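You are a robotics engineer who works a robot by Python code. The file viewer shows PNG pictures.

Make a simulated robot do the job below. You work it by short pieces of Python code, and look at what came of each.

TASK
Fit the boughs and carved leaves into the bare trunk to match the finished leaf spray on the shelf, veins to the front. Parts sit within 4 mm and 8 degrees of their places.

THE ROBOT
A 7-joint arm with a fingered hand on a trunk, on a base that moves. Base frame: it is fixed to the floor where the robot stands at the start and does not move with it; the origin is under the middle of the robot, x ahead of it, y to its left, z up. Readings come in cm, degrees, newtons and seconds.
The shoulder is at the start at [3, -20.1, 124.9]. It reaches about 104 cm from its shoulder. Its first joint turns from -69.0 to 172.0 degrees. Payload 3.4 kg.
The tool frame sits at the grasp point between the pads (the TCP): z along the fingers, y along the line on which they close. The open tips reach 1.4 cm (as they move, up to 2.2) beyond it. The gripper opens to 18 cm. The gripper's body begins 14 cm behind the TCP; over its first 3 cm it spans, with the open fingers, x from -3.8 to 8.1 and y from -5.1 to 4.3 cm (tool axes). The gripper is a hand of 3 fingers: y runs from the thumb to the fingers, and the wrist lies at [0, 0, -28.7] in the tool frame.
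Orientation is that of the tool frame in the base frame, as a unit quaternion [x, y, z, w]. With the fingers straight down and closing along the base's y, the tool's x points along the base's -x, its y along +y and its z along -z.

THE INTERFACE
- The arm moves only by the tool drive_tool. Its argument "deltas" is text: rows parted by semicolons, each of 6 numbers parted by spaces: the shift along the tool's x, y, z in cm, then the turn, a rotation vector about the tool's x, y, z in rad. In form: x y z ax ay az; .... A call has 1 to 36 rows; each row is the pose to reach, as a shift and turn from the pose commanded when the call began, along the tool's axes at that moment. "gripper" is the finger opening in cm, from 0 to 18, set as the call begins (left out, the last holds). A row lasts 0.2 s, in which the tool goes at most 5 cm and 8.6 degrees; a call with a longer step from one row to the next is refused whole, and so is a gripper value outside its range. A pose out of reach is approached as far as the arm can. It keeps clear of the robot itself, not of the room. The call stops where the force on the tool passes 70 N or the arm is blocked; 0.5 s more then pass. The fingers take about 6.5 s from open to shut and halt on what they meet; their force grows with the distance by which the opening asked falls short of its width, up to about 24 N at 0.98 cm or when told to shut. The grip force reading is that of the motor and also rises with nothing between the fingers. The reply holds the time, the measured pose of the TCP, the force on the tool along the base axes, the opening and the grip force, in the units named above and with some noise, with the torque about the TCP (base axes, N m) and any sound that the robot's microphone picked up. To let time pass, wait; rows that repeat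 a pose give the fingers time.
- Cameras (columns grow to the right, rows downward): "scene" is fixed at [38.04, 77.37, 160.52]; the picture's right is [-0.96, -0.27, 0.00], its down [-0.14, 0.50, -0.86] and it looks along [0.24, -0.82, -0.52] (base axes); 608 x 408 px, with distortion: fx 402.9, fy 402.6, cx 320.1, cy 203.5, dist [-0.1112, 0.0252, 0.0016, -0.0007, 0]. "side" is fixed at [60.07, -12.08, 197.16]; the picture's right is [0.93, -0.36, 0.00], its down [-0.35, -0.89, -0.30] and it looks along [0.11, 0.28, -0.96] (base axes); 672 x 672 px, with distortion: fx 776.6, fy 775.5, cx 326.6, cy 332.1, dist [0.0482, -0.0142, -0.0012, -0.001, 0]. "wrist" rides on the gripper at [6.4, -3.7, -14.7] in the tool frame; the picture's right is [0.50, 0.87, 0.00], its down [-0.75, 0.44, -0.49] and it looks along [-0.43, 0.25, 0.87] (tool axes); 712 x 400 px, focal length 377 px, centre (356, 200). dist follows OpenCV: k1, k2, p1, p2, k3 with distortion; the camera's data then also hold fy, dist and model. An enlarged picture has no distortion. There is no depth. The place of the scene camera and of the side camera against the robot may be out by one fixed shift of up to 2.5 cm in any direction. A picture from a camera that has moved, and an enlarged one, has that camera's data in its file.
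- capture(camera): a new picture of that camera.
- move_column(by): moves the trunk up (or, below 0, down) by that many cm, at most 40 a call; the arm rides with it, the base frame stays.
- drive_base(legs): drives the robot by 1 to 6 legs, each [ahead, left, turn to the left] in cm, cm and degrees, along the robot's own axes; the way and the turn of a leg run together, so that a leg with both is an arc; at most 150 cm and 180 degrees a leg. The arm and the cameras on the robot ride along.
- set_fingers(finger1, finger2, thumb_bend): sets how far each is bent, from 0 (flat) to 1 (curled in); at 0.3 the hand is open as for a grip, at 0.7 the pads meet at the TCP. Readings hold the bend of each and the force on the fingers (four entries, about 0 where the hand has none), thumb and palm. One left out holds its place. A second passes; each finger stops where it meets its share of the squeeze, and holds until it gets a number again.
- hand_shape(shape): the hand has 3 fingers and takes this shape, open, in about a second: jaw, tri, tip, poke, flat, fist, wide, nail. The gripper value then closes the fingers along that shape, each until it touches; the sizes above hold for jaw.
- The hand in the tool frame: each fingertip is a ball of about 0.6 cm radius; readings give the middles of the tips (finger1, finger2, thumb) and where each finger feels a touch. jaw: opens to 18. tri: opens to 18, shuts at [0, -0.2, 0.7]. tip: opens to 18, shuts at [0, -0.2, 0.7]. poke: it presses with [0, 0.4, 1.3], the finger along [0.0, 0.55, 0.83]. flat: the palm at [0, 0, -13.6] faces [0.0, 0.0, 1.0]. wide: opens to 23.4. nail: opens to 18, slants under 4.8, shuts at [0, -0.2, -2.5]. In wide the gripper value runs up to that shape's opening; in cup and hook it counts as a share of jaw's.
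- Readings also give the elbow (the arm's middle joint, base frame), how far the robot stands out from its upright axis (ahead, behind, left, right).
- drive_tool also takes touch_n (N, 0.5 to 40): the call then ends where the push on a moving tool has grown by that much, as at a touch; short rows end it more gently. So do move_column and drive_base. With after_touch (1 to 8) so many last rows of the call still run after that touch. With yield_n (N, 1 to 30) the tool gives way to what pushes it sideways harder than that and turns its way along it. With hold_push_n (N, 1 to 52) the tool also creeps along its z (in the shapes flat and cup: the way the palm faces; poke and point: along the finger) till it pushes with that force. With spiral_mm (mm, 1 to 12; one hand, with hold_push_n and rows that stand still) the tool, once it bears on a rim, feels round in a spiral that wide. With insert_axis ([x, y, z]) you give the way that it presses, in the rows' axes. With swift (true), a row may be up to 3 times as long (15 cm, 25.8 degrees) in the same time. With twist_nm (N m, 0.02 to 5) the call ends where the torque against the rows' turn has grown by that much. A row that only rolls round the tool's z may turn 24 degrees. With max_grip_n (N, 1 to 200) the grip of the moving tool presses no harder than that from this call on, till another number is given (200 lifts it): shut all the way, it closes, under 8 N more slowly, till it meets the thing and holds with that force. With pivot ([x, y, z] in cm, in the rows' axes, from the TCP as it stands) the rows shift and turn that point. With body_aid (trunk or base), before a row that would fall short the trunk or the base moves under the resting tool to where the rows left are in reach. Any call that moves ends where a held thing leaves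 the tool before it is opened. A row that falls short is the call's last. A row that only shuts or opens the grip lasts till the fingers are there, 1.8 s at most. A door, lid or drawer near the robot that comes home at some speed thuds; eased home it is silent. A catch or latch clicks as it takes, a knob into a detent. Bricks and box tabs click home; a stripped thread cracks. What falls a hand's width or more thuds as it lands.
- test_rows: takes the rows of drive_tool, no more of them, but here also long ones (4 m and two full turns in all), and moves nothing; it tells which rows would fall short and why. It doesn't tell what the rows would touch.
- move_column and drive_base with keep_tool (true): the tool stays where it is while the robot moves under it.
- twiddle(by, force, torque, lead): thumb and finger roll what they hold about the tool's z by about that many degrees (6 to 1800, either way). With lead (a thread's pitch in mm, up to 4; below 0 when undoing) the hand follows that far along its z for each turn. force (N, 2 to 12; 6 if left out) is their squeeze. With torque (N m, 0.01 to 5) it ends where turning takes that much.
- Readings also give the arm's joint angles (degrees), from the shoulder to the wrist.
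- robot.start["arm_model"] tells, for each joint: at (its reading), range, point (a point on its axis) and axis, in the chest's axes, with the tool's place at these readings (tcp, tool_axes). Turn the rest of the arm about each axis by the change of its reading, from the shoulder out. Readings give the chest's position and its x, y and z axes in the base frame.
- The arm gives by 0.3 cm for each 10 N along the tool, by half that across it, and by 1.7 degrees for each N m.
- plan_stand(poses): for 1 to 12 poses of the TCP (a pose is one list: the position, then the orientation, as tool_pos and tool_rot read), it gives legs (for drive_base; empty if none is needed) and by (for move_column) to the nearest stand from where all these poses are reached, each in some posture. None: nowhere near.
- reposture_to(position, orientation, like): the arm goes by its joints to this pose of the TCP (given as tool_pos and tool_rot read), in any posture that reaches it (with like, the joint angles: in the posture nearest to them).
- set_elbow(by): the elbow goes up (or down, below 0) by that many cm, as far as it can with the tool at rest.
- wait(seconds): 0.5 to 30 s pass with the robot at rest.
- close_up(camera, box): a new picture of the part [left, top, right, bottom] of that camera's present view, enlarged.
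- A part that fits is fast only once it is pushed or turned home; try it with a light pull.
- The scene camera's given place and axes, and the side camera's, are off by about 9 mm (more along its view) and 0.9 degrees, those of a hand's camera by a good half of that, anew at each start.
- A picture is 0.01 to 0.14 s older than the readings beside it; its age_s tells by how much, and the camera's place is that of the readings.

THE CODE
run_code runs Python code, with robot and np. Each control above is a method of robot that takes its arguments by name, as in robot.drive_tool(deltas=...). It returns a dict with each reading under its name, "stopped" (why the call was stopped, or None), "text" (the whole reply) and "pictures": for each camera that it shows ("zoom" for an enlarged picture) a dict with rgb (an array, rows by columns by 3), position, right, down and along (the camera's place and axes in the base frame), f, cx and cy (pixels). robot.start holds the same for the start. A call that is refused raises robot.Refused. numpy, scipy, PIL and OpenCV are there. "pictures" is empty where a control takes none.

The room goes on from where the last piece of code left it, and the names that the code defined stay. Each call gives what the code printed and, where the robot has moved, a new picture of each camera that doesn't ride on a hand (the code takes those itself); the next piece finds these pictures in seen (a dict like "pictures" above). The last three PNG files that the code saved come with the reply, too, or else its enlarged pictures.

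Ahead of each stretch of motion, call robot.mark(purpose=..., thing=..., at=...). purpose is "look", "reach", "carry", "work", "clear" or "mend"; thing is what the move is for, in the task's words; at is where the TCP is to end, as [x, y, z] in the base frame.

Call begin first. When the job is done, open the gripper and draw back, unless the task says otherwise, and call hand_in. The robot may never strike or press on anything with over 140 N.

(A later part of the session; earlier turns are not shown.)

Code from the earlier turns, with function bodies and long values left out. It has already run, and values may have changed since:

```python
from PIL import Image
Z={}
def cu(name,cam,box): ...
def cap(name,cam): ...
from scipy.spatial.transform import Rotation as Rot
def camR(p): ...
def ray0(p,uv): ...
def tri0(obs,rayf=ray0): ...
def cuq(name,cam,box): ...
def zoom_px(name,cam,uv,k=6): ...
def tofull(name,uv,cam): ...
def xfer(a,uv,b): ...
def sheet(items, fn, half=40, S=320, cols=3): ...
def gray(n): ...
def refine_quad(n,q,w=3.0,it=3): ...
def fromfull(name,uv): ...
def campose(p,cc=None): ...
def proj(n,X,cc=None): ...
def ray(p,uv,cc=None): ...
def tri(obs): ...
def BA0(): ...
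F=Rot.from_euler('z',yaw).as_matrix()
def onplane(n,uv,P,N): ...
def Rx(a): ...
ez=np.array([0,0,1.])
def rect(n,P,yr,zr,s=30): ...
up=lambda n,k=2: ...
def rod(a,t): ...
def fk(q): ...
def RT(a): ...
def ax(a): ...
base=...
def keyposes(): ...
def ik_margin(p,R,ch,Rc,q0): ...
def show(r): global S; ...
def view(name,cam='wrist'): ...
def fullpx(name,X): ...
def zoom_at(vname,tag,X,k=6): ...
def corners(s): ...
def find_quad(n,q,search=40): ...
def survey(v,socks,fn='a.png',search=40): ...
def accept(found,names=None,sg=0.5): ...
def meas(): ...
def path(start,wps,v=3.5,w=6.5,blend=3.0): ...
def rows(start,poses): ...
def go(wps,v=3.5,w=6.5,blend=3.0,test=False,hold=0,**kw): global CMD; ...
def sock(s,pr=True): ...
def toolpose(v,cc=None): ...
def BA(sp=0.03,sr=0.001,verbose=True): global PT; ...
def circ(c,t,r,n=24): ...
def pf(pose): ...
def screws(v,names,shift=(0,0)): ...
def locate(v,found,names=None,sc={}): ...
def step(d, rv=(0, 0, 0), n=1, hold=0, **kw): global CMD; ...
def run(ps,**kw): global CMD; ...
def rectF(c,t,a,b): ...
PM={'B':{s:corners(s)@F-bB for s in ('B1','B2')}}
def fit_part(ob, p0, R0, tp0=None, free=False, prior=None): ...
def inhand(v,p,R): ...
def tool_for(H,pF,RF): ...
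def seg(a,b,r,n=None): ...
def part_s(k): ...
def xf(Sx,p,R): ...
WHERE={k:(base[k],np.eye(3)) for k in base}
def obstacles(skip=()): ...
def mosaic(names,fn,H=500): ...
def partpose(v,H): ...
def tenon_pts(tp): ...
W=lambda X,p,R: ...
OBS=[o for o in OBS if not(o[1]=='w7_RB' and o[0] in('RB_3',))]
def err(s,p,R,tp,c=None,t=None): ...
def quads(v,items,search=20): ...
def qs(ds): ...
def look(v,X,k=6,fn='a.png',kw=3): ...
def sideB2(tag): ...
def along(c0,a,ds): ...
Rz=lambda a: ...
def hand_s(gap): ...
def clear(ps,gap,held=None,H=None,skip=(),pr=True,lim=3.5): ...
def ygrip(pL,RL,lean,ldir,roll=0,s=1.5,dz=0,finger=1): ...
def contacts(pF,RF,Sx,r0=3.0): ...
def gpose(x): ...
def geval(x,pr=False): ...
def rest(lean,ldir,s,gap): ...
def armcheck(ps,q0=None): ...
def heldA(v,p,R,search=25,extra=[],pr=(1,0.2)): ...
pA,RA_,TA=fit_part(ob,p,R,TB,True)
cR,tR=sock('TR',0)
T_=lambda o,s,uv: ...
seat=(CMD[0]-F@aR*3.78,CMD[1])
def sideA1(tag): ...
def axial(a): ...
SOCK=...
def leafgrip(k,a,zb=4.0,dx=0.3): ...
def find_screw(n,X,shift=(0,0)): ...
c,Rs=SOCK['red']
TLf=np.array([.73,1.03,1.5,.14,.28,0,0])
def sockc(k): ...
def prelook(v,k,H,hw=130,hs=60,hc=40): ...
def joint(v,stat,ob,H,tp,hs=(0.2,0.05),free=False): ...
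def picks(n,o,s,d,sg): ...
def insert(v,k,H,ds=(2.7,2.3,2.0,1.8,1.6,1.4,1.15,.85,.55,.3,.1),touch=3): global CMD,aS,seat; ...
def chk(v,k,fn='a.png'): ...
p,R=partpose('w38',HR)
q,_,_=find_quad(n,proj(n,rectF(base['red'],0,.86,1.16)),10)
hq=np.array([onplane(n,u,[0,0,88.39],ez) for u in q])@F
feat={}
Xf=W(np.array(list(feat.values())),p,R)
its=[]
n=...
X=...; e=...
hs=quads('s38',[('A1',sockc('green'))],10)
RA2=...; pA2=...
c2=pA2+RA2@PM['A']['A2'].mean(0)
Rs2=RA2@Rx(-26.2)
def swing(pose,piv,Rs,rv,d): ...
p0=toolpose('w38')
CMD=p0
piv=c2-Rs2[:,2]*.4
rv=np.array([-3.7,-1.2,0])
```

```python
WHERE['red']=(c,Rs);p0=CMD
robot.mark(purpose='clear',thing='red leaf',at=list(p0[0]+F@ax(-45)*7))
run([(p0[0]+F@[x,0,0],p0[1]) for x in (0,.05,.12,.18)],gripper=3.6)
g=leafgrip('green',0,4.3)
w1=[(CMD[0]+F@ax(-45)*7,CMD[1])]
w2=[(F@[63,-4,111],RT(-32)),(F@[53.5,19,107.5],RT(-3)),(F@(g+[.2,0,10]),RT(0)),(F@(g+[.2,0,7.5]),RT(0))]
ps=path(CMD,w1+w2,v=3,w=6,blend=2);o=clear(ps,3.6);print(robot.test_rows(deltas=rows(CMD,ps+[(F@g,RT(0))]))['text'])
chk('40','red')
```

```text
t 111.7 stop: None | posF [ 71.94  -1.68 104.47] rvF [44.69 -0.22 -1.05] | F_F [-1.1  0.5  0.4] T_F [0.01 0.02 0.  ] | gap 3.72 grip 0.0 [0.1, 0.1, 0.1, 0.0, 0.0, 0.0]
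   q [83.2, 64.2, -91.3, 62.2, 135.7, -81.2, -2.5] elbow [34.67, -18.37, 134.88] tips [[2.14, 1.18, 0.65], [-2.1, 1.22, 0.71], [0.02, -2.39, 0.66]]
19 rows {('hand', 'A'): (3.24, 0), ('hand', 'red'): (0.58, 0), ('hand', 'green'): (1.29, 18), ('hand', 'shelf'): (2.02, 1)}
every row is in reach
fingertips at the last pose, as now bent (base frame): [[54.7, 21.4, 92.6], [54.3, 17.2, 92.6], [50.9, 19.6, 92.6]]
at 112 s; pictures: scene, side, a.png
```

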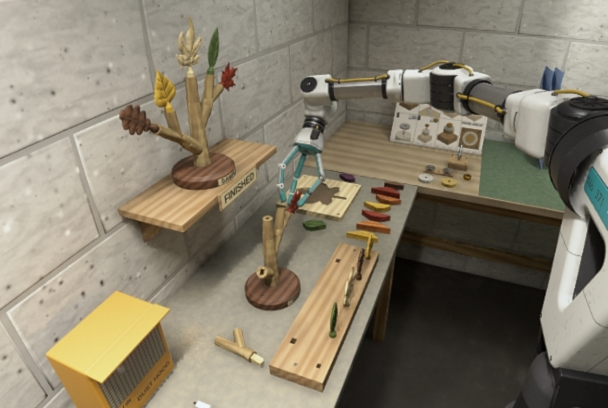

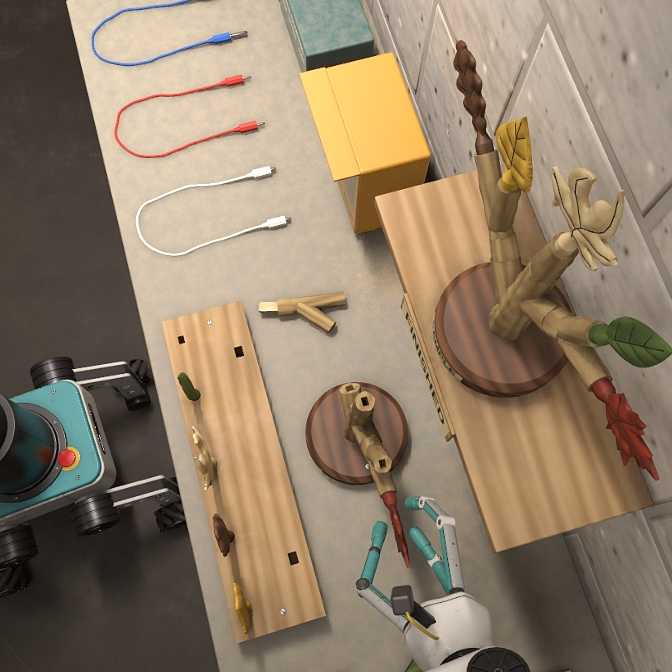

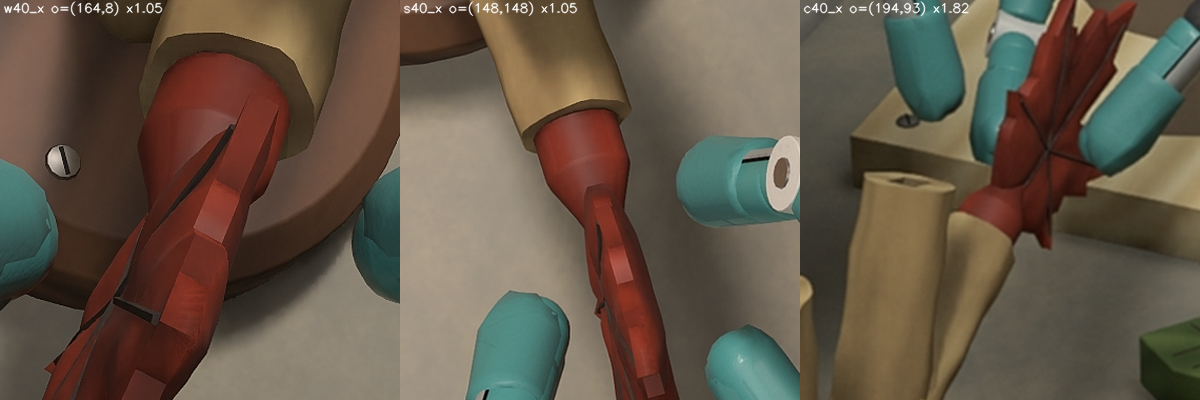

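```python
robot.mark(purpose='reach',thing='green leaf',at=list(F@g))
run(ps)
view('w41');view('c41','scene');view('s41','side');f=quads('w41',[('RA',corners('RA')),('TL',corners('TL'))],30);sc=screws('w41',['sA','sL'])
Xf=W(np.array(list(feat.values())),c,Rs);its=[]
for cam,k,h in (('s',6,220),('c',6,100)):
    n=zoom_at(cam+'41','l',Xf.mean(0),k);its.append((n,proj(n,Xf.mean(0)*.7+F@c*.3),proj(n,Xf),h))
n=zoom_at('w41','x',F@(base['green']+[0,0,6]),2.5);its.append((n,proj(n,F@(base['green']+[0,0,6])),None,200))
sheet(its,'a.png',S=520);sheet([(n,uv,uv,70) for n,uv in sc.values()]+qs([f]),'b.png',S=160,cols=4)
```

```text
t 116.6 stop: None | posF [ 51.45  24.06 100.78] rvF [-0.07 -0.25 -0.48] | F_F [ 0.2 -0.3  0.1] T_F [ 0.04 -0.01  0.04] | gap 3.72 grip 0.0 [0.0, 0.0, 0.0, 0.0, 0.0, 0.0]
   q [88.6, 53.4, -103.4, 137.7, 78.3, -81.2, 91.3] elbow [40.66, -14.2, 136.04] tips [[2.14, 1.18, 0.65], [-2.1, 1.22, 0.71], [0.02, -2.39, 0.66]]
w41_RA shift [-9.5  3.8] shape 3.2 sc 89
w41_TL shift [-8.1  1. ] shape 0.2 sc 93
sL shift [-6.   0.8]
at 117 s; pictures: scene, side, a.png, b.png
```

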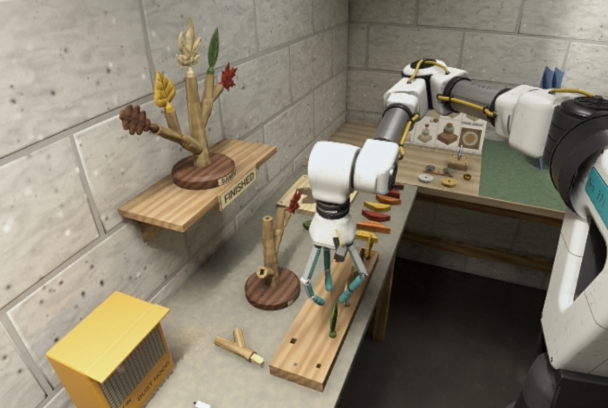

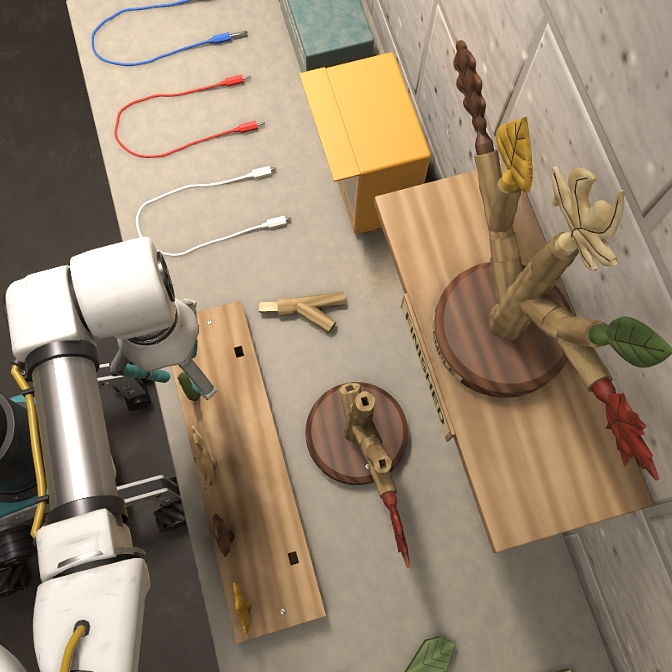

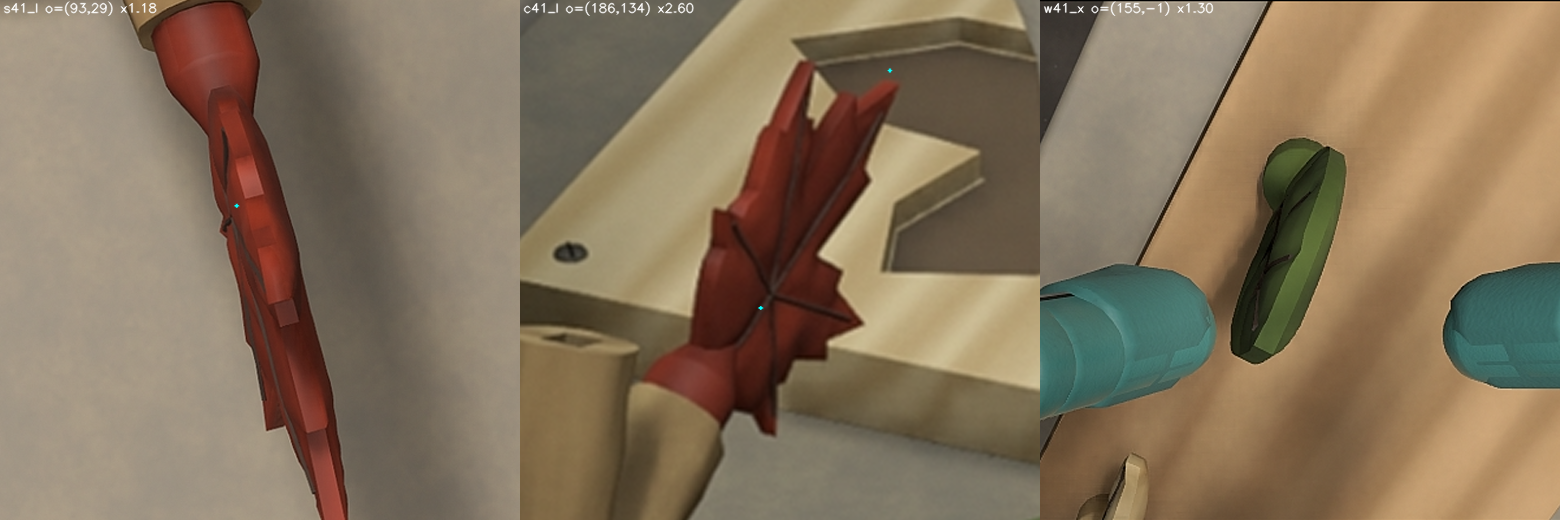

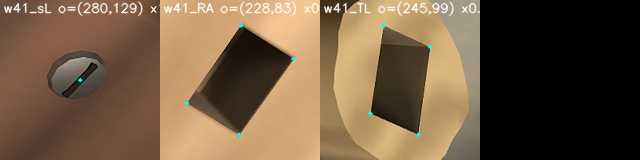

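```python
accept(f,['TL']);OBS.append(('sL',*sc['sL'],1.0))
n=zoom_at('s41','RA',corners('RA').mean(0));q,_,_=find_quad(n,proj(n,corners('RA')),8);accept({'RA':(n,q)},sg=.8);accept(f,['RA'],1.5)
BA(sp=0.09,verbose=False);sock('RA');CMD=toolpose('w41');print(pf(CMD))
X,e=tri([('w0_l2',(212,155)),('sc_g',(369,6.5)),('w41_x',T_((155,-1),1.3,(192,352)))]);gt=F.T@X;print(gt,e,base['green'])
def pick(k,g,a,v,lift=3.0):
    global CMD
    go([(F@(g+[.2,0,5]),RT(a)),(F@(g+[.15,0,1.5]),RT(a)),(F@g,RT(a))],v=1.8,blend=1)
    e=g-F.T@meas()[0];e[2]=0;e=np.where(np.abs(e)>.12,e*.6,0)
    step(e,hold=5,gripper=0,max_grip_n=14)
    view('w'+v);f=quads('w'+v,[(s,corners(s)) for s in('RA','RB','TL')],25);sc=screws('w'+v,['sA','sB','sL','sR'])
    locate('w'+v,good(f),sc=sc);H=inhand('w'+v,base[k],np.eye(3))
    n=zoom_at('w'+v,'x',F@(base[k]+[0,0,5]),2);Image.fromarray(Z[n]['rgb']).save('a.png')
    return H
def good(f):
    out={}
    for s,(n,q) in f.items():
        e=q-proj(n,corners(s))
        if np.abs(e-e.mean(0)).max()<2.8 and np.abs(e.mean(0)).max()<23: out[s]=(n,q)
    return out
HG=pick('green',g,0,'42')
```

```text
cost 29.0 520 sd wrist [0.025 0.023 0.067] [0.042 0.064 0.085] sd TL [0.045 0.055 0.059]
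RA [58.428 28.514 88.357] ex [ 1.162 -0.     0.013] ey [-0.005  1.551  0.02 ] 1.551 tilt -0.7
(array([ 51.518,  24.116, 100.892]), array([-0.09, -0.16, -0.39]))
[50.259 23.953 99.012] [0.09, 0.12, 0.2] [50.93 24.03 88.38]
t 118.5 stop: None | posF [51.15 23.94 93.27] rvF [-0.16 -0.01  0.09] | F_F [-1.1  0.5  0.6] T_F [ 0.   -0.01 -0.03] | gap 3.72 grip 0.0 [0.0, 0.1, 0.0, 0.1, 0.0, 0.0]
   q [81.5, 51.8, -109.2, 133.7, 67.5, -75.7, 91.2] elbow [40.83, -13.49, 132.39] tips [[2.14, 1.18, 0.65], [-2.1, 1.22, 0.71], [0.02, -2.39, 0.66]]
    ["joints allow a turn about the tool's z of: [80.0, -270.0]"]
t 121.8 stop: None | posF [51.14 23.95 93.27] rvF [0.   0.   0.09] | F_F [-0.7  0.2  0.4] T_F [0.02 0.02 0.02] | gap 1.02 grip 14.1 [9.5, 8.2, 0.1, 0.1, 17.6, 0.0]
   q [81.5, 51.9, -109.2, 133.7, 67.5, -75.7, 91.2] elbow [40.82, -13.73, 132.3] tips [[0.31, 0.34, 0.45], [-0.47, 0.31, 0.49], [-0.02, -1.2, 0.68]]
    ['mean force: [-0.1, 0.11, 0.04]', 'touch: [[0.18, -0.04, 0.69], [-0.34, -0.1, 0.46], [-0.03, -0.92, 0.7]]']
w42_RA shift [-9.3 -5.2] shape 1.1 sc 81
locate w42 cost 2.9 [ 0.061 -0.006  0.056] [ 0.015 -0.026  0.022] -> (array([51.291, 23.987, 93.358]), array([-0.03,  0.02,  0.03]))
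at 122 s; pictures: scene, side, a.png
```

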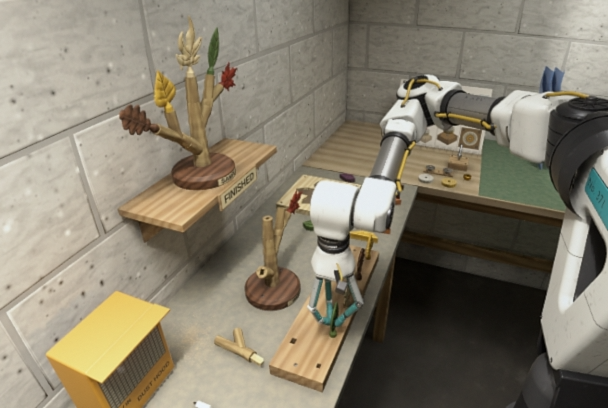

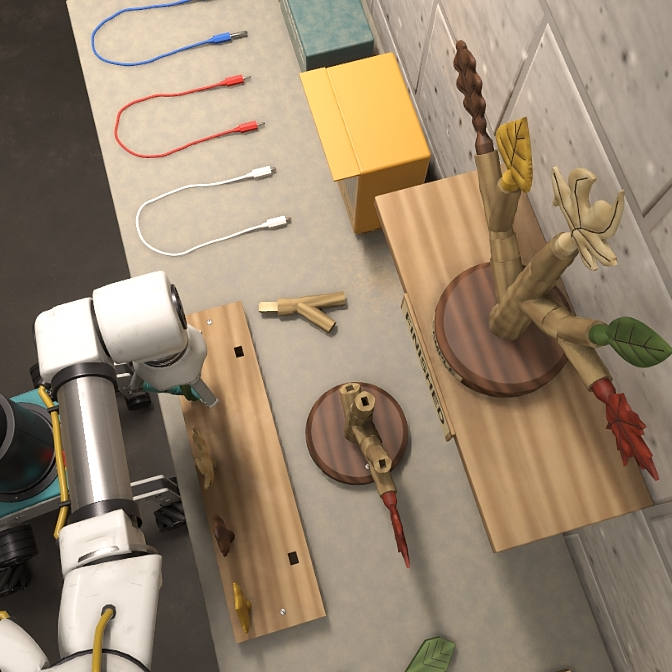

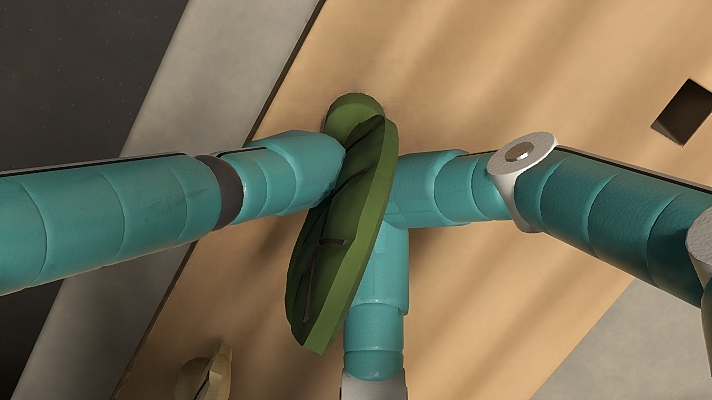

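```python
X,e=tri([('w0_l2',(212,155)),('sc_g',(369,6.5))]);print(F.T@X-base['green'],e)
TIP={'green':(F.T@X-base['green'])*[1,0,1]}
view('s42','side');quads('s42',[('A1',sockc('green'))],10)
c,Rs=SOCK['green'];CMD=toolpose('w42')
robot.mark(purpose='carry',thing='green leaf',at=list(tool_for(HG,c,Rs)[0]))
def lift_and(w,v=3,wv=6):
    l=[(CMD[0]+[0,0,d],CMD[1]) for d in (.3,.9,1.7,2.7)];ps=path((CMD[0]+[0,0,2.0],CMD[1]),w,v=v,w=wv)
    return l+[q for q in ps if q[0][2]>CMD[0][2]+3.3 or np.linalg.norm(q[0]-CMD[0])>4]
w=[(CMD[0]+[0,0,7],CMD[1]),tool_for(HG,np.array([60,15,106]),Rx(-10)),tool_for(HG,np.array([67,3.5,110.5]),Rx(-23)),tool_for(HG,c+Rs[:,2]*3.0,Rs)]
ps=lift_and(w);o=clear(ps[3:],1,'green',HG);clear([tool_for(HG,c+Rs[:,2]*d,Rs) for d in(0,2,4,6,8)],3.6,skip=['green']);t=robot.test_rows(deltas=rows(CMD,ps))['text'];print(t)
if t.startswith('every') and min(v[0] for v in o.values())>0.2:
    run(ps);prelook('43','green',HG,hw=120,hs=60,hc=40)
    p,R=partpose('w43',HG);X=W(TIP['green'],p,R)
    sheet([(n,proj(n,X),proj(n,X),h) for n,h in [(zoom_at(cam+'43','tip',X),h) for cam,h in zip('wsc',(150,50,40))] if n],'c.png',S=300)
```

```text
[-0.589 -0.009 10.556] [0.01, 0.01]
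s42_A1 shift [0.2 0.4] shape 0.1 sc 80
16 rows {('hand', 'white'): (3.0, 0), ('hand', 'shelf'): (2.63, 15), ('hand', 'label'): (3.26, 15), ('part', 'A'): (0.28, 15), ('part', 'red'): (3.34, 15), ('part', 'white'): (3.19, 0), ('part', 'rack'): (0.38, 0)}
5 rows {('hand', 'red'): (2.47, 0), ('hand', 'shelf'): (2.11, 0), ('hand', 'label'): (2.02, 0), ('hand', 'mbase'): (3.32, 0)}
every row is in reach
fingertips at the last pose, as now bent (base frame): [[72.1, -3.7, 113.0], [72.0, -4.4, 112.7], [70.6, -3.8, 112.7]]
t 126.1 stop: None | posF [ 71.72   2.36 113.33] rvF [24.02 -0.05  0.22] | F_F [ 0.2 -0.4 -0.5] T_F [ 0.   -0.03  0.  ] | gap 1.07 grip 13.9 [10.1, 9.1, 0.0, 0.0, 19.2, 0.1]
   q [96.3, 66.0, -90.7, 86.8, 113.3, -84.4, 26.0] elbow [33.82, -19.34, 138.94] tips [[0.31, 0.34, 0.45], [-0.47, 0.31, 0.49], [-0.02, -1.19, 0.66]]
    ['touch: [[0.25, -0.09, 0.71], [-0.41, -0.05, 0.54], [0.01, -0.9, 0.58]]']
at 126 s; pictures: scene, side, a.png, b.png, c.png
```

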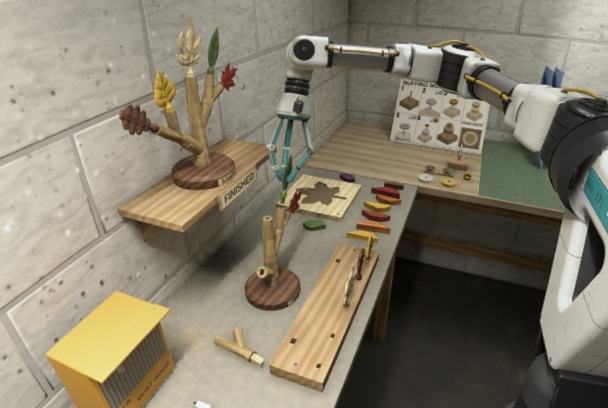

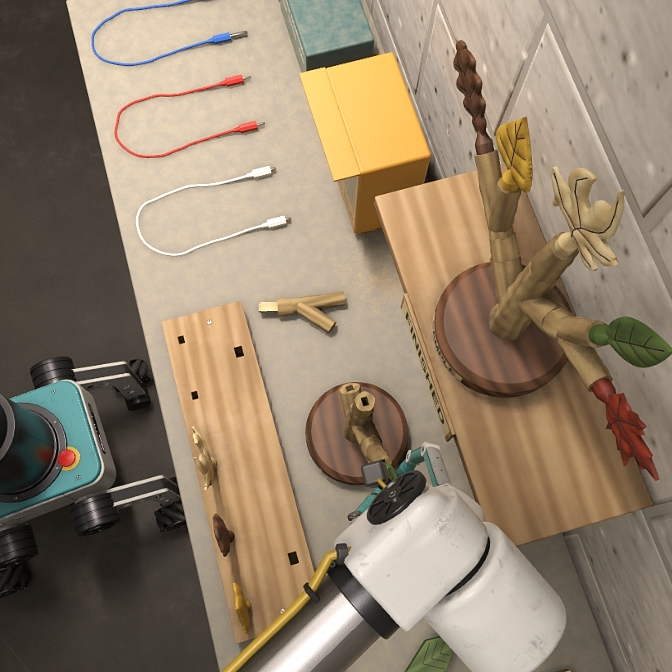

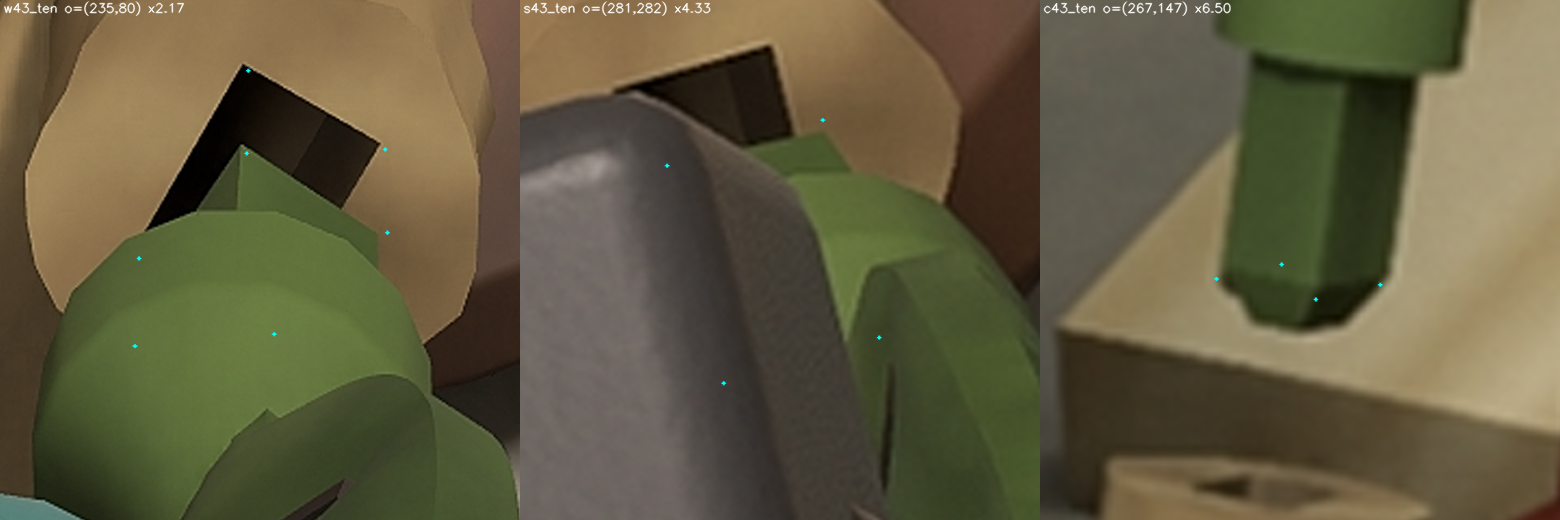

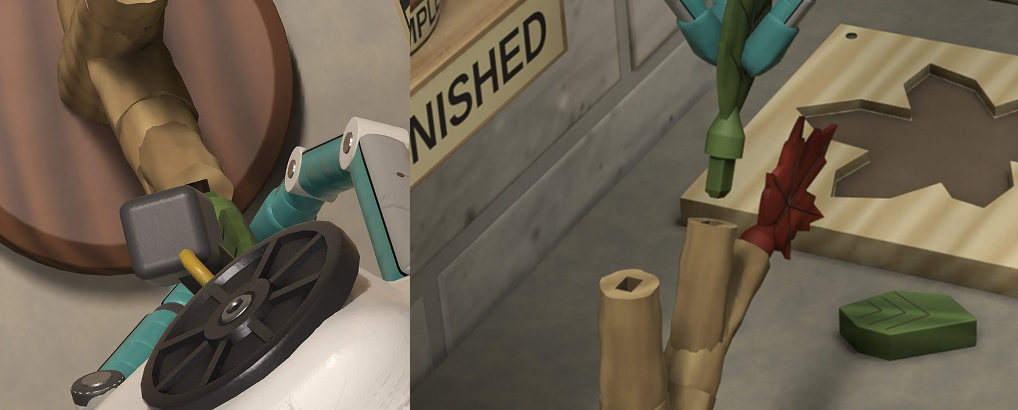

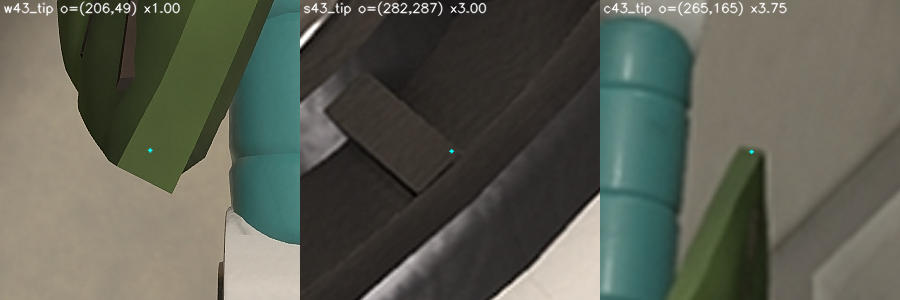

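```python
s_=520/240
ob=picks('w43_ten',(235,80),s_,dict(t0=(242,144),t1=(378,233),e0=(239,208)),.8)
ob+=picks('s43_ten',(281,282),520/120,dict(t1=(306,131)),.6)
ob+=picks('c43_ten',(267,147),6.5,dict(t1=(184,270),t0=(283,289),t3=(349,275),e1=(212,60),e0=(305,85),e3=(378,80)),.6)
ob+=[(TIP['green'],'w43_tip',T_((206,49),1,(117,166)),3),(TIP['green'],'c43_tip',T_((265,165),3.75,(164,151)),1)]
sq=sockc('green')
HG,(p,R)=joint('w43',[(sq[0],'w43_ten',T_((235,80),s_,(243,64))),(sq[1],'w43_ten',T_((235,80),s_,(381,143)))],ob,HG,TLf)
err(None,p,R,TLf,c,Rs)
clear([tool_for(HG,c+Rs[:,2]*d,Rs) for d in(0,2,4,6,8)],3.6,skip=['green']);
```

```text
joint cost 6.3 max 1.5 tool (array([ 71.817,   2.32 , 113.34 ]), array([23.99,  0.03,  0.25])) dH [-0.005 -0.076 -0.05 ] [-0.131  0.862  3.621] sd [0.091 0.162 0.668] 
tip in socket frame [-0.072  0.088  1.189] base [-0.073  0.07   2.996] rot [ 0.57  -0.011 -3.37 ]
5 rows {('hand', 'red'): (2.7, 0), ('hand', 'shelf'): (1.66, 1), ('hand', 'label'): (2.26, 0)}
at 126 s; pictures: none, as the robot has not moved
```

```python
r=insert('w43','green',HG,ds=(2.7,2.3,2.0,1.8,1.6,1.4,1.15,.85,.55,.3,.1),touch=3)
err(None,*partpose(meas(),HG),TLf,c,Rs)
if r['stopped'] is None:
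    r=run(along(seat,aS,[-.1,-.3,-.5,-.65]),touch_n=6);err(None,*partpose(meas(),HG),TLf,c,Rs)
chk('44','green')
```

```text
t 128.7 stop: None | posF [ 71.87   3.62 110.65] rvF [23.72 -0.56  3.17] | F_F [ 0.  -0.3 -0.7] T_F [-0.01  0.04  0.01] | gap 1.09 grip 13.9 [10.0, 9.0, 0.0, 0.0, 19.3, 0.1]
   q [93.6, 65.5, -90.8, 88.0, 112.2, -81.3, 23.7] elbow [33.98, -18.95, 138.28] tips [[0.31, 0.34, 0.45], [-0.47, 0.31, 0.49], [-0.02, -1.19, 0.66]]
    ['touch: [[0.19, -0.07, 0.72], [-0.39, -0.13, 0.49], [-0.01, -0.9, 0.6]]']
tip in socket frame [-0.031  0.11  -1.797] base [-0.03   0.101  0.01 ] rot [ 0.31   0.043 -0.411]
t 130.0 stop: stopped in row 4: the force on the tool changed by as much as was asked; the commanded pose now lies on the row's line, as far along as the tool got | posF [ 71.9    3.63 110.73] rvF [23.9  -0.71  3.08] | F_F [-0.6 -2.   2.7] T_F [-0.    0.01  0.01] | gap 1.11 grip 13.6 [10.0, 9.8, 0.0, 0.1, 20.0, 0.1]
   q [93.3, 65.5, -90.5, 88.0, 112.1, -81.2, 23.8] elbow [33.98, -18.95, 138.28] tips [[0.31, 0.34, 0.45], [-0.47, 0.31, 0.49], [-0.02, -1.19, 0.66]]
    ['touch: [[0.29, -0.1, 0.71], [-0.33, -0.15, 0.45], [0.0, -0.93, 0.55]]', "stopped in row 4: the force on the tool changed by as much as was asked; the commanded pose now lies on the row's line, as far along as the tool got"]
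tip in socket frame [ 0.017  0.177 -1.73 ] base [0.014 0.161 0.076] rot [ 0.497 -0.12  -0.46 ]
at 130 s; pictures: scene, side, a.png
```

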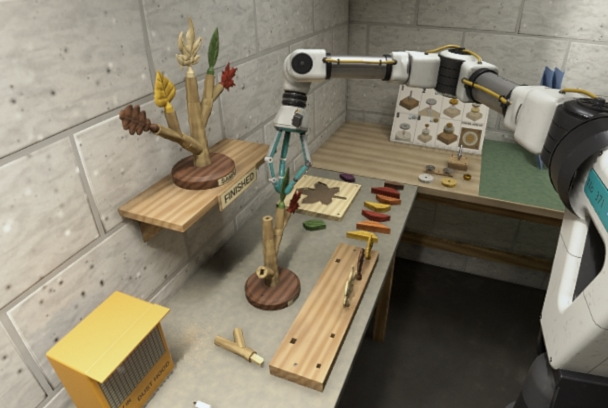

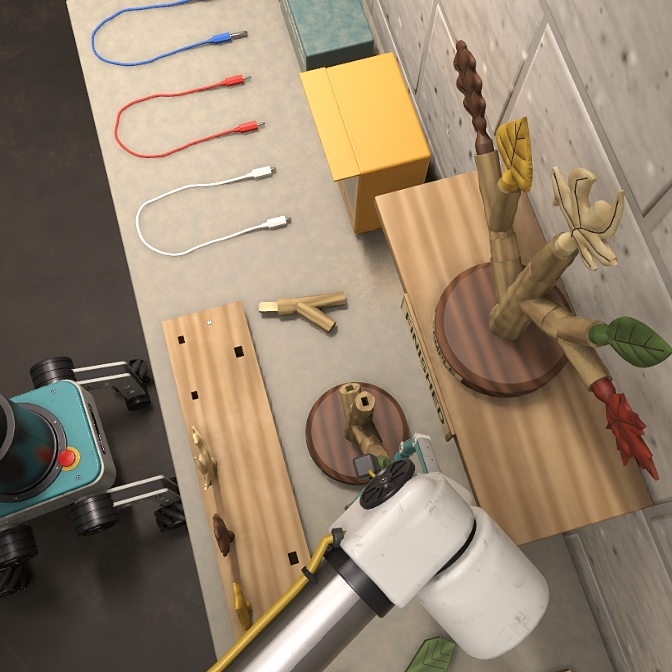

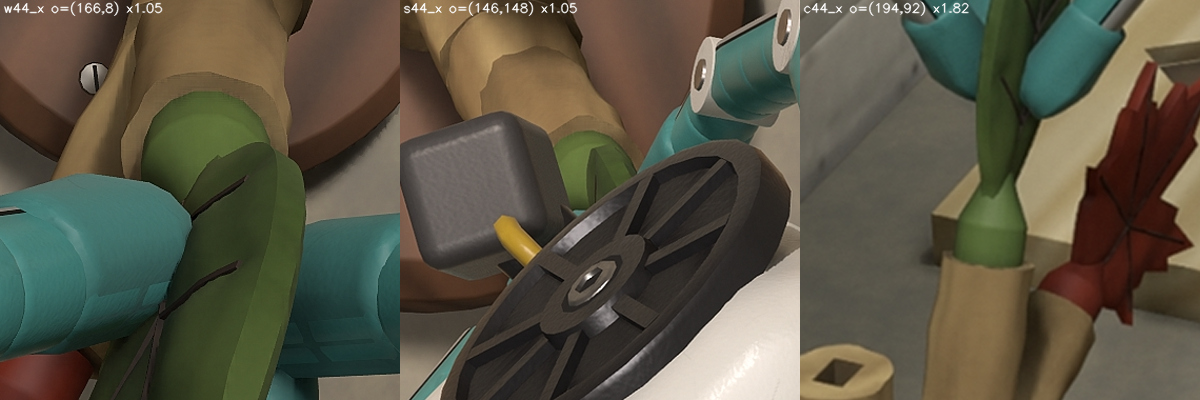

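```python
def release(k,dx=.12):
    WHERE[k]=SOCK[k];p0=CMD
    robot.mark(purpose='clear',thing=k+' leaf',at=list(p0[0]-p0[1][:,2]*8))
    run([(p0[0]+F@[x*dx,0,0],p0[1]) for x in (0,.3,.7,1)],gripper=3.6)
release('green')
g=leafgrip('white',0,4.3)+[0,-.1,0]
w=[(CMD[0]-CMD[1][:,2]*9.5,CMD[1]),(F@[62,2,117],RT(-18)),(F@(g+[.5,-.5,13]),RT(0)),(F@(g+[.2,0,9]),RT(0))]
ps=path(CMD,w,v=3,w=6,blend=2);o=clear(ps,3.6);t=robot.test_rows(deltas=rows(CMD,ps+[(F@g,RT(0))]))['text'];print(t)
if t.startswith('every') and min(v[0] for v in o.values())>0.25:
    run(ps[:2]) if False else None
    robot.mark(purpose='reach',thing='pale leaf',at=list(F@g))
    run(ps)
    view('w45');f=quads('w45',[(s,corners(s)) for s in('RA','RB','TL')],25);sc=screws('w45',['sL','sR']);CMD=locate('w45',good(f),sc=sc)
    X,e=tri([('w0_l1',(262,216)),('sd_l1',(268,335)),('sc_B',(317,259))]);print(F.T@X-base['white'],e);wt=X
    n=zoom_at('w45','x',F@(base['white']+[0,0,8]),2);sheet([(n,(356,200),proj(n,np.vstack([X,circ(base['white'],0,.79,12)])),200)],'a.png',S=500,cols=1)
```

```text
t 132.0 stop: None | posF [ 72.11   3.68 110.49] rvF [23.88 -0.55  3.49] | F_F [ 0.9 -0.  -0.3] T_F [ 0.01 -0.02  0.04] | gap 3.53 grip 0.0 [0.0, 0.0, 0.0, 0.0, 0.0, 0.0]
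   q [93.2, 65.2, -90.5, 87.7, 112.0, -81.4, 23.4] elbow [34.25, -18.58, 138.11] tips [[2.11, 1.25, 0.73], [-2.07, 1.22, 0.7], [0.05, -2.41, 0.67]]
17 rows {('hand', 'red'): (3.2, 0), ('hand', 'green'): (0.61, 1), ('hand', 'white'): (1.29, 16), ('hand', 'shelf'): (1.59, 0), ('hand', 'label'): (2.28, 0), ('hand', 'mbase'): (3.44, 0)}
every row is in reach
fingertips at the last pose, as now bent (base frame): [[53.6, 11.0, 92.5], [53.2, 6.8, 92.5], [49.8, 9.2, 92.5]]
t 135.9 stop: None | posF [ 51.43  13.69 102.08] rvF [-0.25  0.07  0.26] | F_F [0.2 0.2 0.2] T_F [-0.01  0.02 -0.01] | gap 3.53 grip 0.0 [0.0, 0.0, 0.0, 0.1, 0.0, 0.0]
   q [88.9, 69.9, -101.0, 139.8, 80.3, -83.0, 75.9] elbow [31.48, -20.23, 136.33] tips [[2.11, 1.25, 0.73], [-2.07, 1.22, 0.7], [0.05, -2.41, 0.67]]
w45_RB shift [-1.9  2.2] shape 5.7 sc 31
w45_TL shift [-21.7 -35.3] shape 196.4 sc 5
sR shift [-2.7 -1.7]
locate w45 cost 1.5 [0.022 0.024 0.009] [-0.009 -0.039 -0.033] -> (array([ 51.484,  13.647, 102.137]), array([-0.24,  0.12,  0.33]))
[-0.697 -0.824 11.913] [0.04, 0.03, 0.02]
at 136 s; pictures: scene, side, a.png
```

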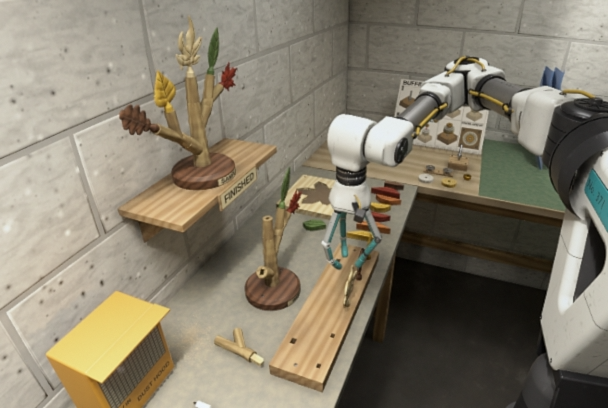

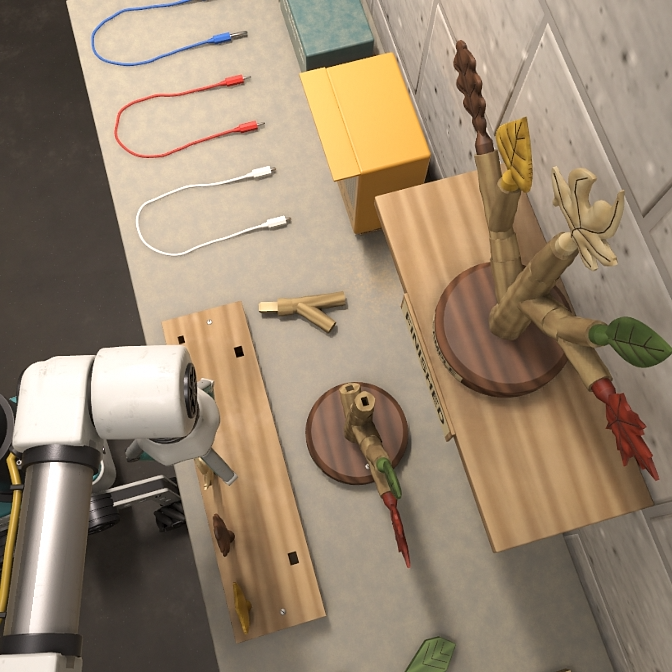

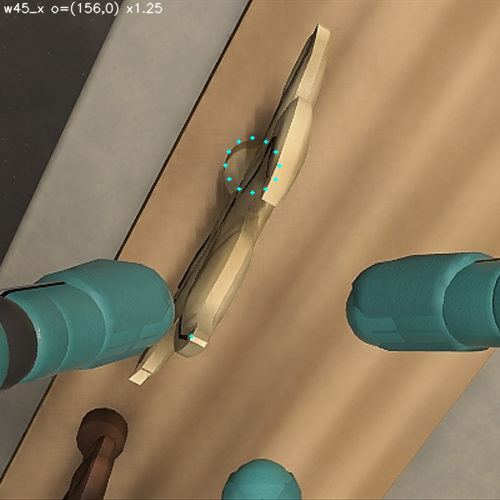

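```python
TIP['white']=F.T@wt-base['white']
HW=pick('white',g,0,'46')
```

```text
t 137.7 stop: None | posF [51.16 14.16 93.48] rvF [ 0.01 -0.16  0.09] | F_F [ 0.5 -0.3  0.4] T_F [0.02 0.   0.01] | gap 3.53 grip 0.2 [0.0, 0.0, 0.0, 0.0, 0.0, 0.0]
   q [80.2, 67.2, -107.7, 135.7, 67.1, -74.7, 77.7] elbow [32.86, -19.56, 133.45] tips [[2.11, 1.25, 0.73], [-2.07, 1.22, 0.7], [0.05, -2.41, 0.67]]
    ["joints allow a turn about the tool's z of: [90.0, -250.0]"]
t 139.5 stop: None | posF [51.09 13.94 93.41] rvF [-0.07 -0.25  0.09] | F_F [-1.  -0.5 -0.8] T_F [ 0.03 -0.01  0.  ] | gap 1.09 grip 13.8 [10.8, 12.0, 0.0, 0.0, 14.9, 0.0]
   q [80.1, 67.3, -107.7, 135.7, 66.9, -74.6, 77.6] elbow [32.33, -19.66, 132.94] tips [[0.54, 0.5, 0.55], [-0.44, 0.5, 0.49], [0.0, -1.01, 0.69]]
    ['mean force: [-0.19, 0.08, 0.12]', 'touch: [[0.25, 0.31, 0.61], [-0.19, 0.12, 0.51], [-0.03, -0.87, 0.57]]']
w46_RB shift [-0.9  5.2] shape 6.0 sc 33
sB shift [-1.8  8. ]
sL shift [12.3  0.8]
locate w46 cost 4.1 [ 0.028 -0.046 -0.145] [-0.003 -0.02  -0.057] -> (array([51.206, 14.001, 93.418]), array([ 0.01, -0.22,  0.2 ]))
at 140 s; pictures: scene, side, a.png
```

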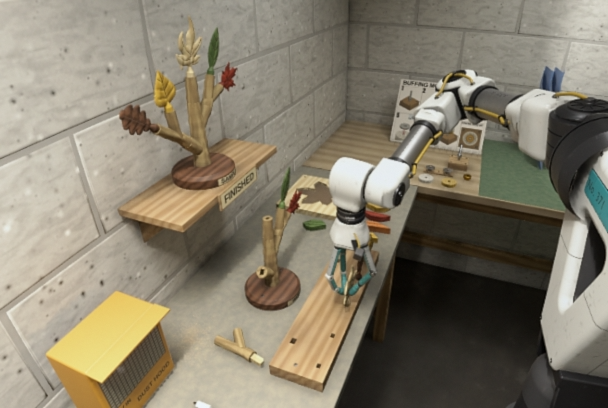

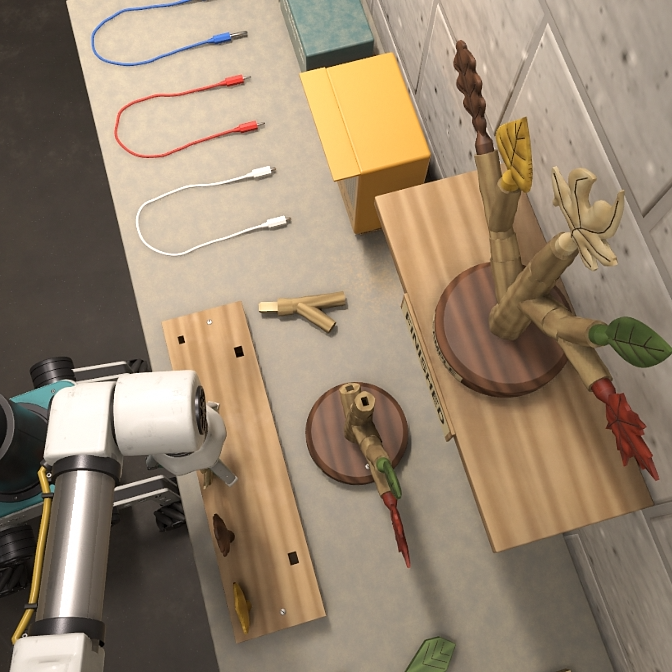

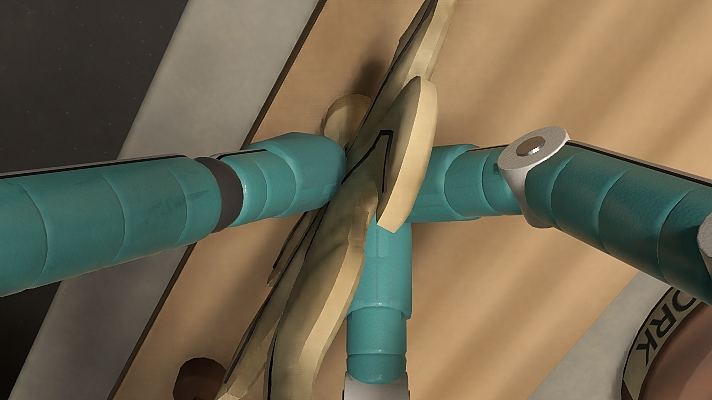

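```python
SOCK['white']=(sock('T0')[0],Rx(-3.1));c,Rs=SOCK['white'];CMD=toolpose('w46')
robot.mark(purpose='carry',thing='pale leaf',at=list(tool_for(HW,c,Rs)[0]))
w=[(CMD[0]+[0,0,7],CMD[1]),tool_for(HW,np.array([62,13.5,109]),Rx(-1)),tool_for(HW,np.array([68,12.8,112]),Rx(-3)),tool_for(HW,c+Rs[:,2]*3.0,Rs)]
ps=lift_and(w);o=clear(ps[3:],1,'white',HW);clear([tool_for(HW,c+Rs[:,2]*d,Rs) for d in(0,2,4,6,8,10)],3.6,skip=['white']);t=robot.test_rows(deltas=rows(CMD,ps))['text'];print(t)
def tiplook(v,k,H):
    p,R=partpose('w'+v,H);X=W(TIP[k],p,R)
    sheet([(n,proj(n,X),proj(n,X),h) for n,h in [(zoom_at(cam+v,'tip',X),h) for cam,h in zip('wsc',(150,50,40))] if n],'c.png',S=300)
if t.startswith('every') and min(v[0] for v in o.values())>0.2:
    run(ps);prelook('47','white',HW,hw=130,hs=65,hc=40);tiplook('47','white',HW)
```

```text
T0 [ 71.454  12.738 107.585] ex [0.727 0.002 0.003] ey [-0.004  1.029  0.055] 1.031 tilt -3.1
14 rows {('hand', 'label'): (3.4, 13), ('part', 'green'): (3.32, 13), ('part', 'oak'): (2.63, 0), ('part', 'trunk'): (0.35, 13), ('part', 'rack'): (0.38, 0)}
6 rows {('hand', 'shelf'): (2.9, 0), ('hand', 'label'): (2.12, 0), ('hand', 'mbase'): (3.39, 0)}
every row is in reach
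fingertips at the last pose, as now bent (base frame): [[73.0, 6.0, 115.1], [72.9, 5.1, 115.1], [71.4, 5.7, 114.9]]
t 143.5 stop: None | posF [ 71.82  12.02 115.57] rvF [ 2.93 -0.19  0.26] | F_F [-0.7 -0.2 -0.2] T_F [0.02 0.01 0.04] | gap 1.13 grip 14.1 [11.0, 11.7, 0.0, 0.0, 18.3, 0.0]
   q [99.2, 53.4, -90.8, 99.3, 97.8, -93.1, 51.6] elbow [40.4, -14.51, 141.09] tips [[0.51, 0.26, 0.53], [-0.36, 0.34, 0.51], [0.01, -1.29, 0.78]]
    ['touch: [[0.42, 0.02, 0.64], [-0.41, -0.03, 0.63], [-0.04, -0.92, 0.58]]']
at 144 s; pictures: scene, side, a.png, b.png, c.png
```

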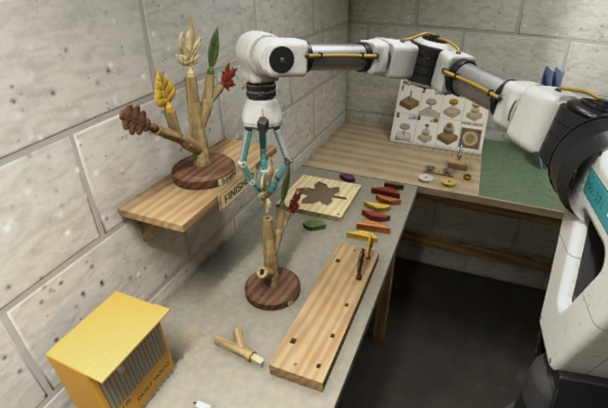

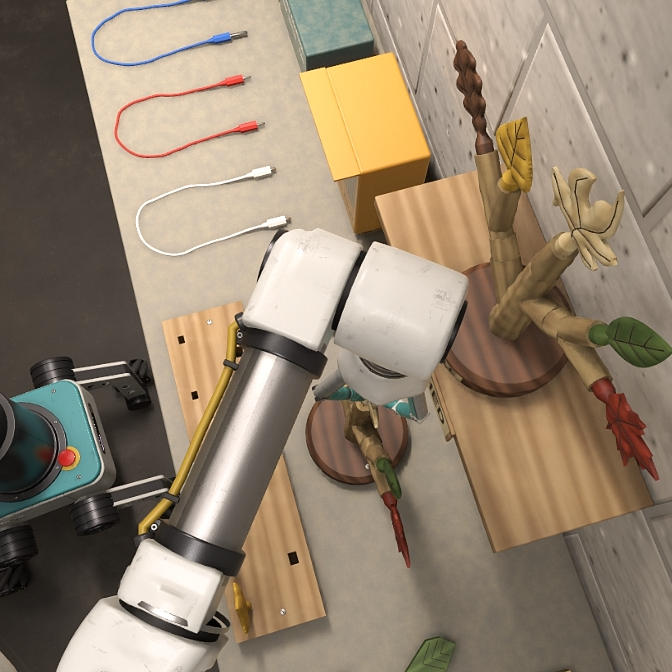

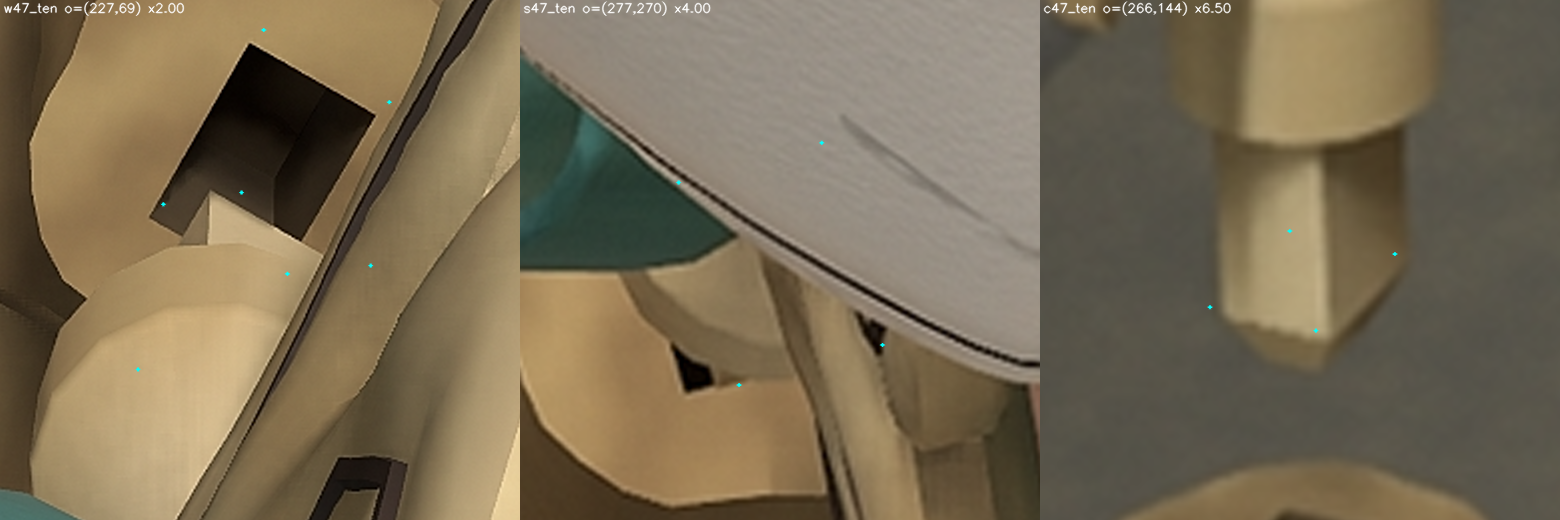

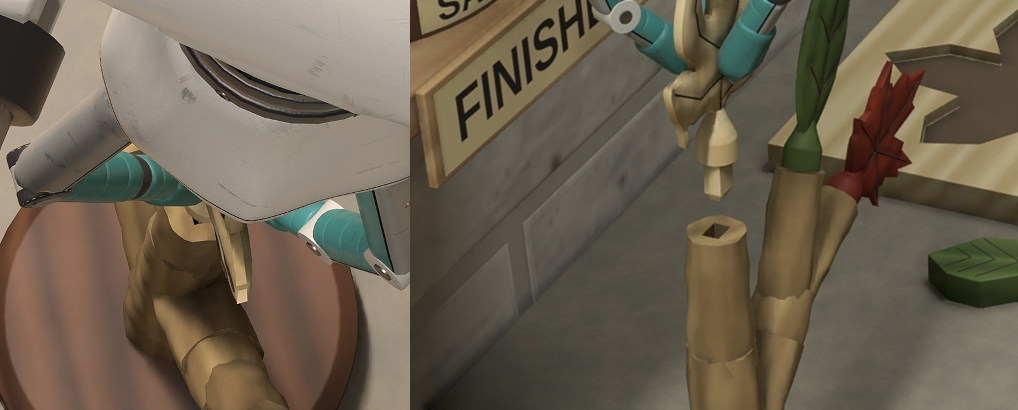

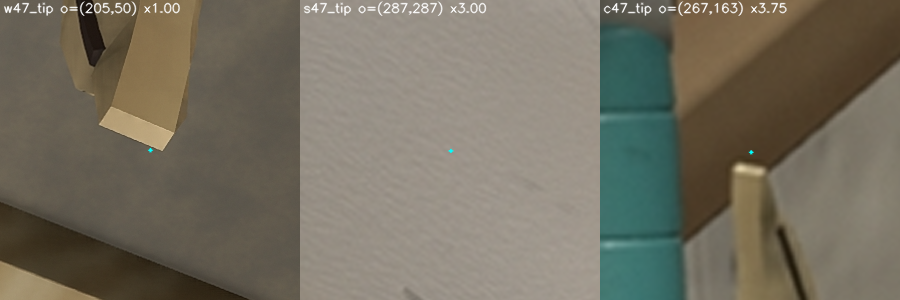

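```python
ob=picks('w47_ten',(227,69),2,dict(t0=(210,191),e0=(208,243)),.8)
ob+=picks('c47_ten',(266,144),6.5,dict(t1=(183,314),t0=(290,339),t3=(368,262),e1=(176,140),e0=(284,150),e3=(367,135)),.6)
ob+=[(TIP['white'],'w47_tip',T_((205,50),1,(105,116)),4),(TIP['white'],'c47_tip',T_((267,163),3.75,(166,169)),1)]
sq=sockc('white')
# direction of the tenon's short edge in the wrist picture gives the twist
d=np.array([322-210,254-191.]);d/=np.linalg.norm(d);ob+=[(('t',1),'w47_ten',T_((227,69),2,np.array([210,191])+d*148),1.0)]
HW,(p,R)=joint('w47',[(sq[0],'w47_ten',T_((227,69),2,(249,43))),(sq[1],'w47_ten',T_((227,69),2,(376,115))),(sq[3],'w47_ten',T_((227,69),2,(149,217)))],ob,HW,TLf)
err(None,p,R,TLf,c,Rs)
```

```text
joint cost 5.9 max 1.2 tool (array([ 71.815,  12.053, 115.695]), array([ 3.02, -0.22,  0.15])) dH [-0.028 -0.157 -0.078] [-0.627 -0.869  0.173] sd [0.109 0.192 0.716] 
tip in socket frame [-0.053 -0.28   1.368] base [-0.073 -0.25   3.175] rot [-0.958 -0.618 -0.223]
at 144 s; pictures: none, as the robot has not moved
```

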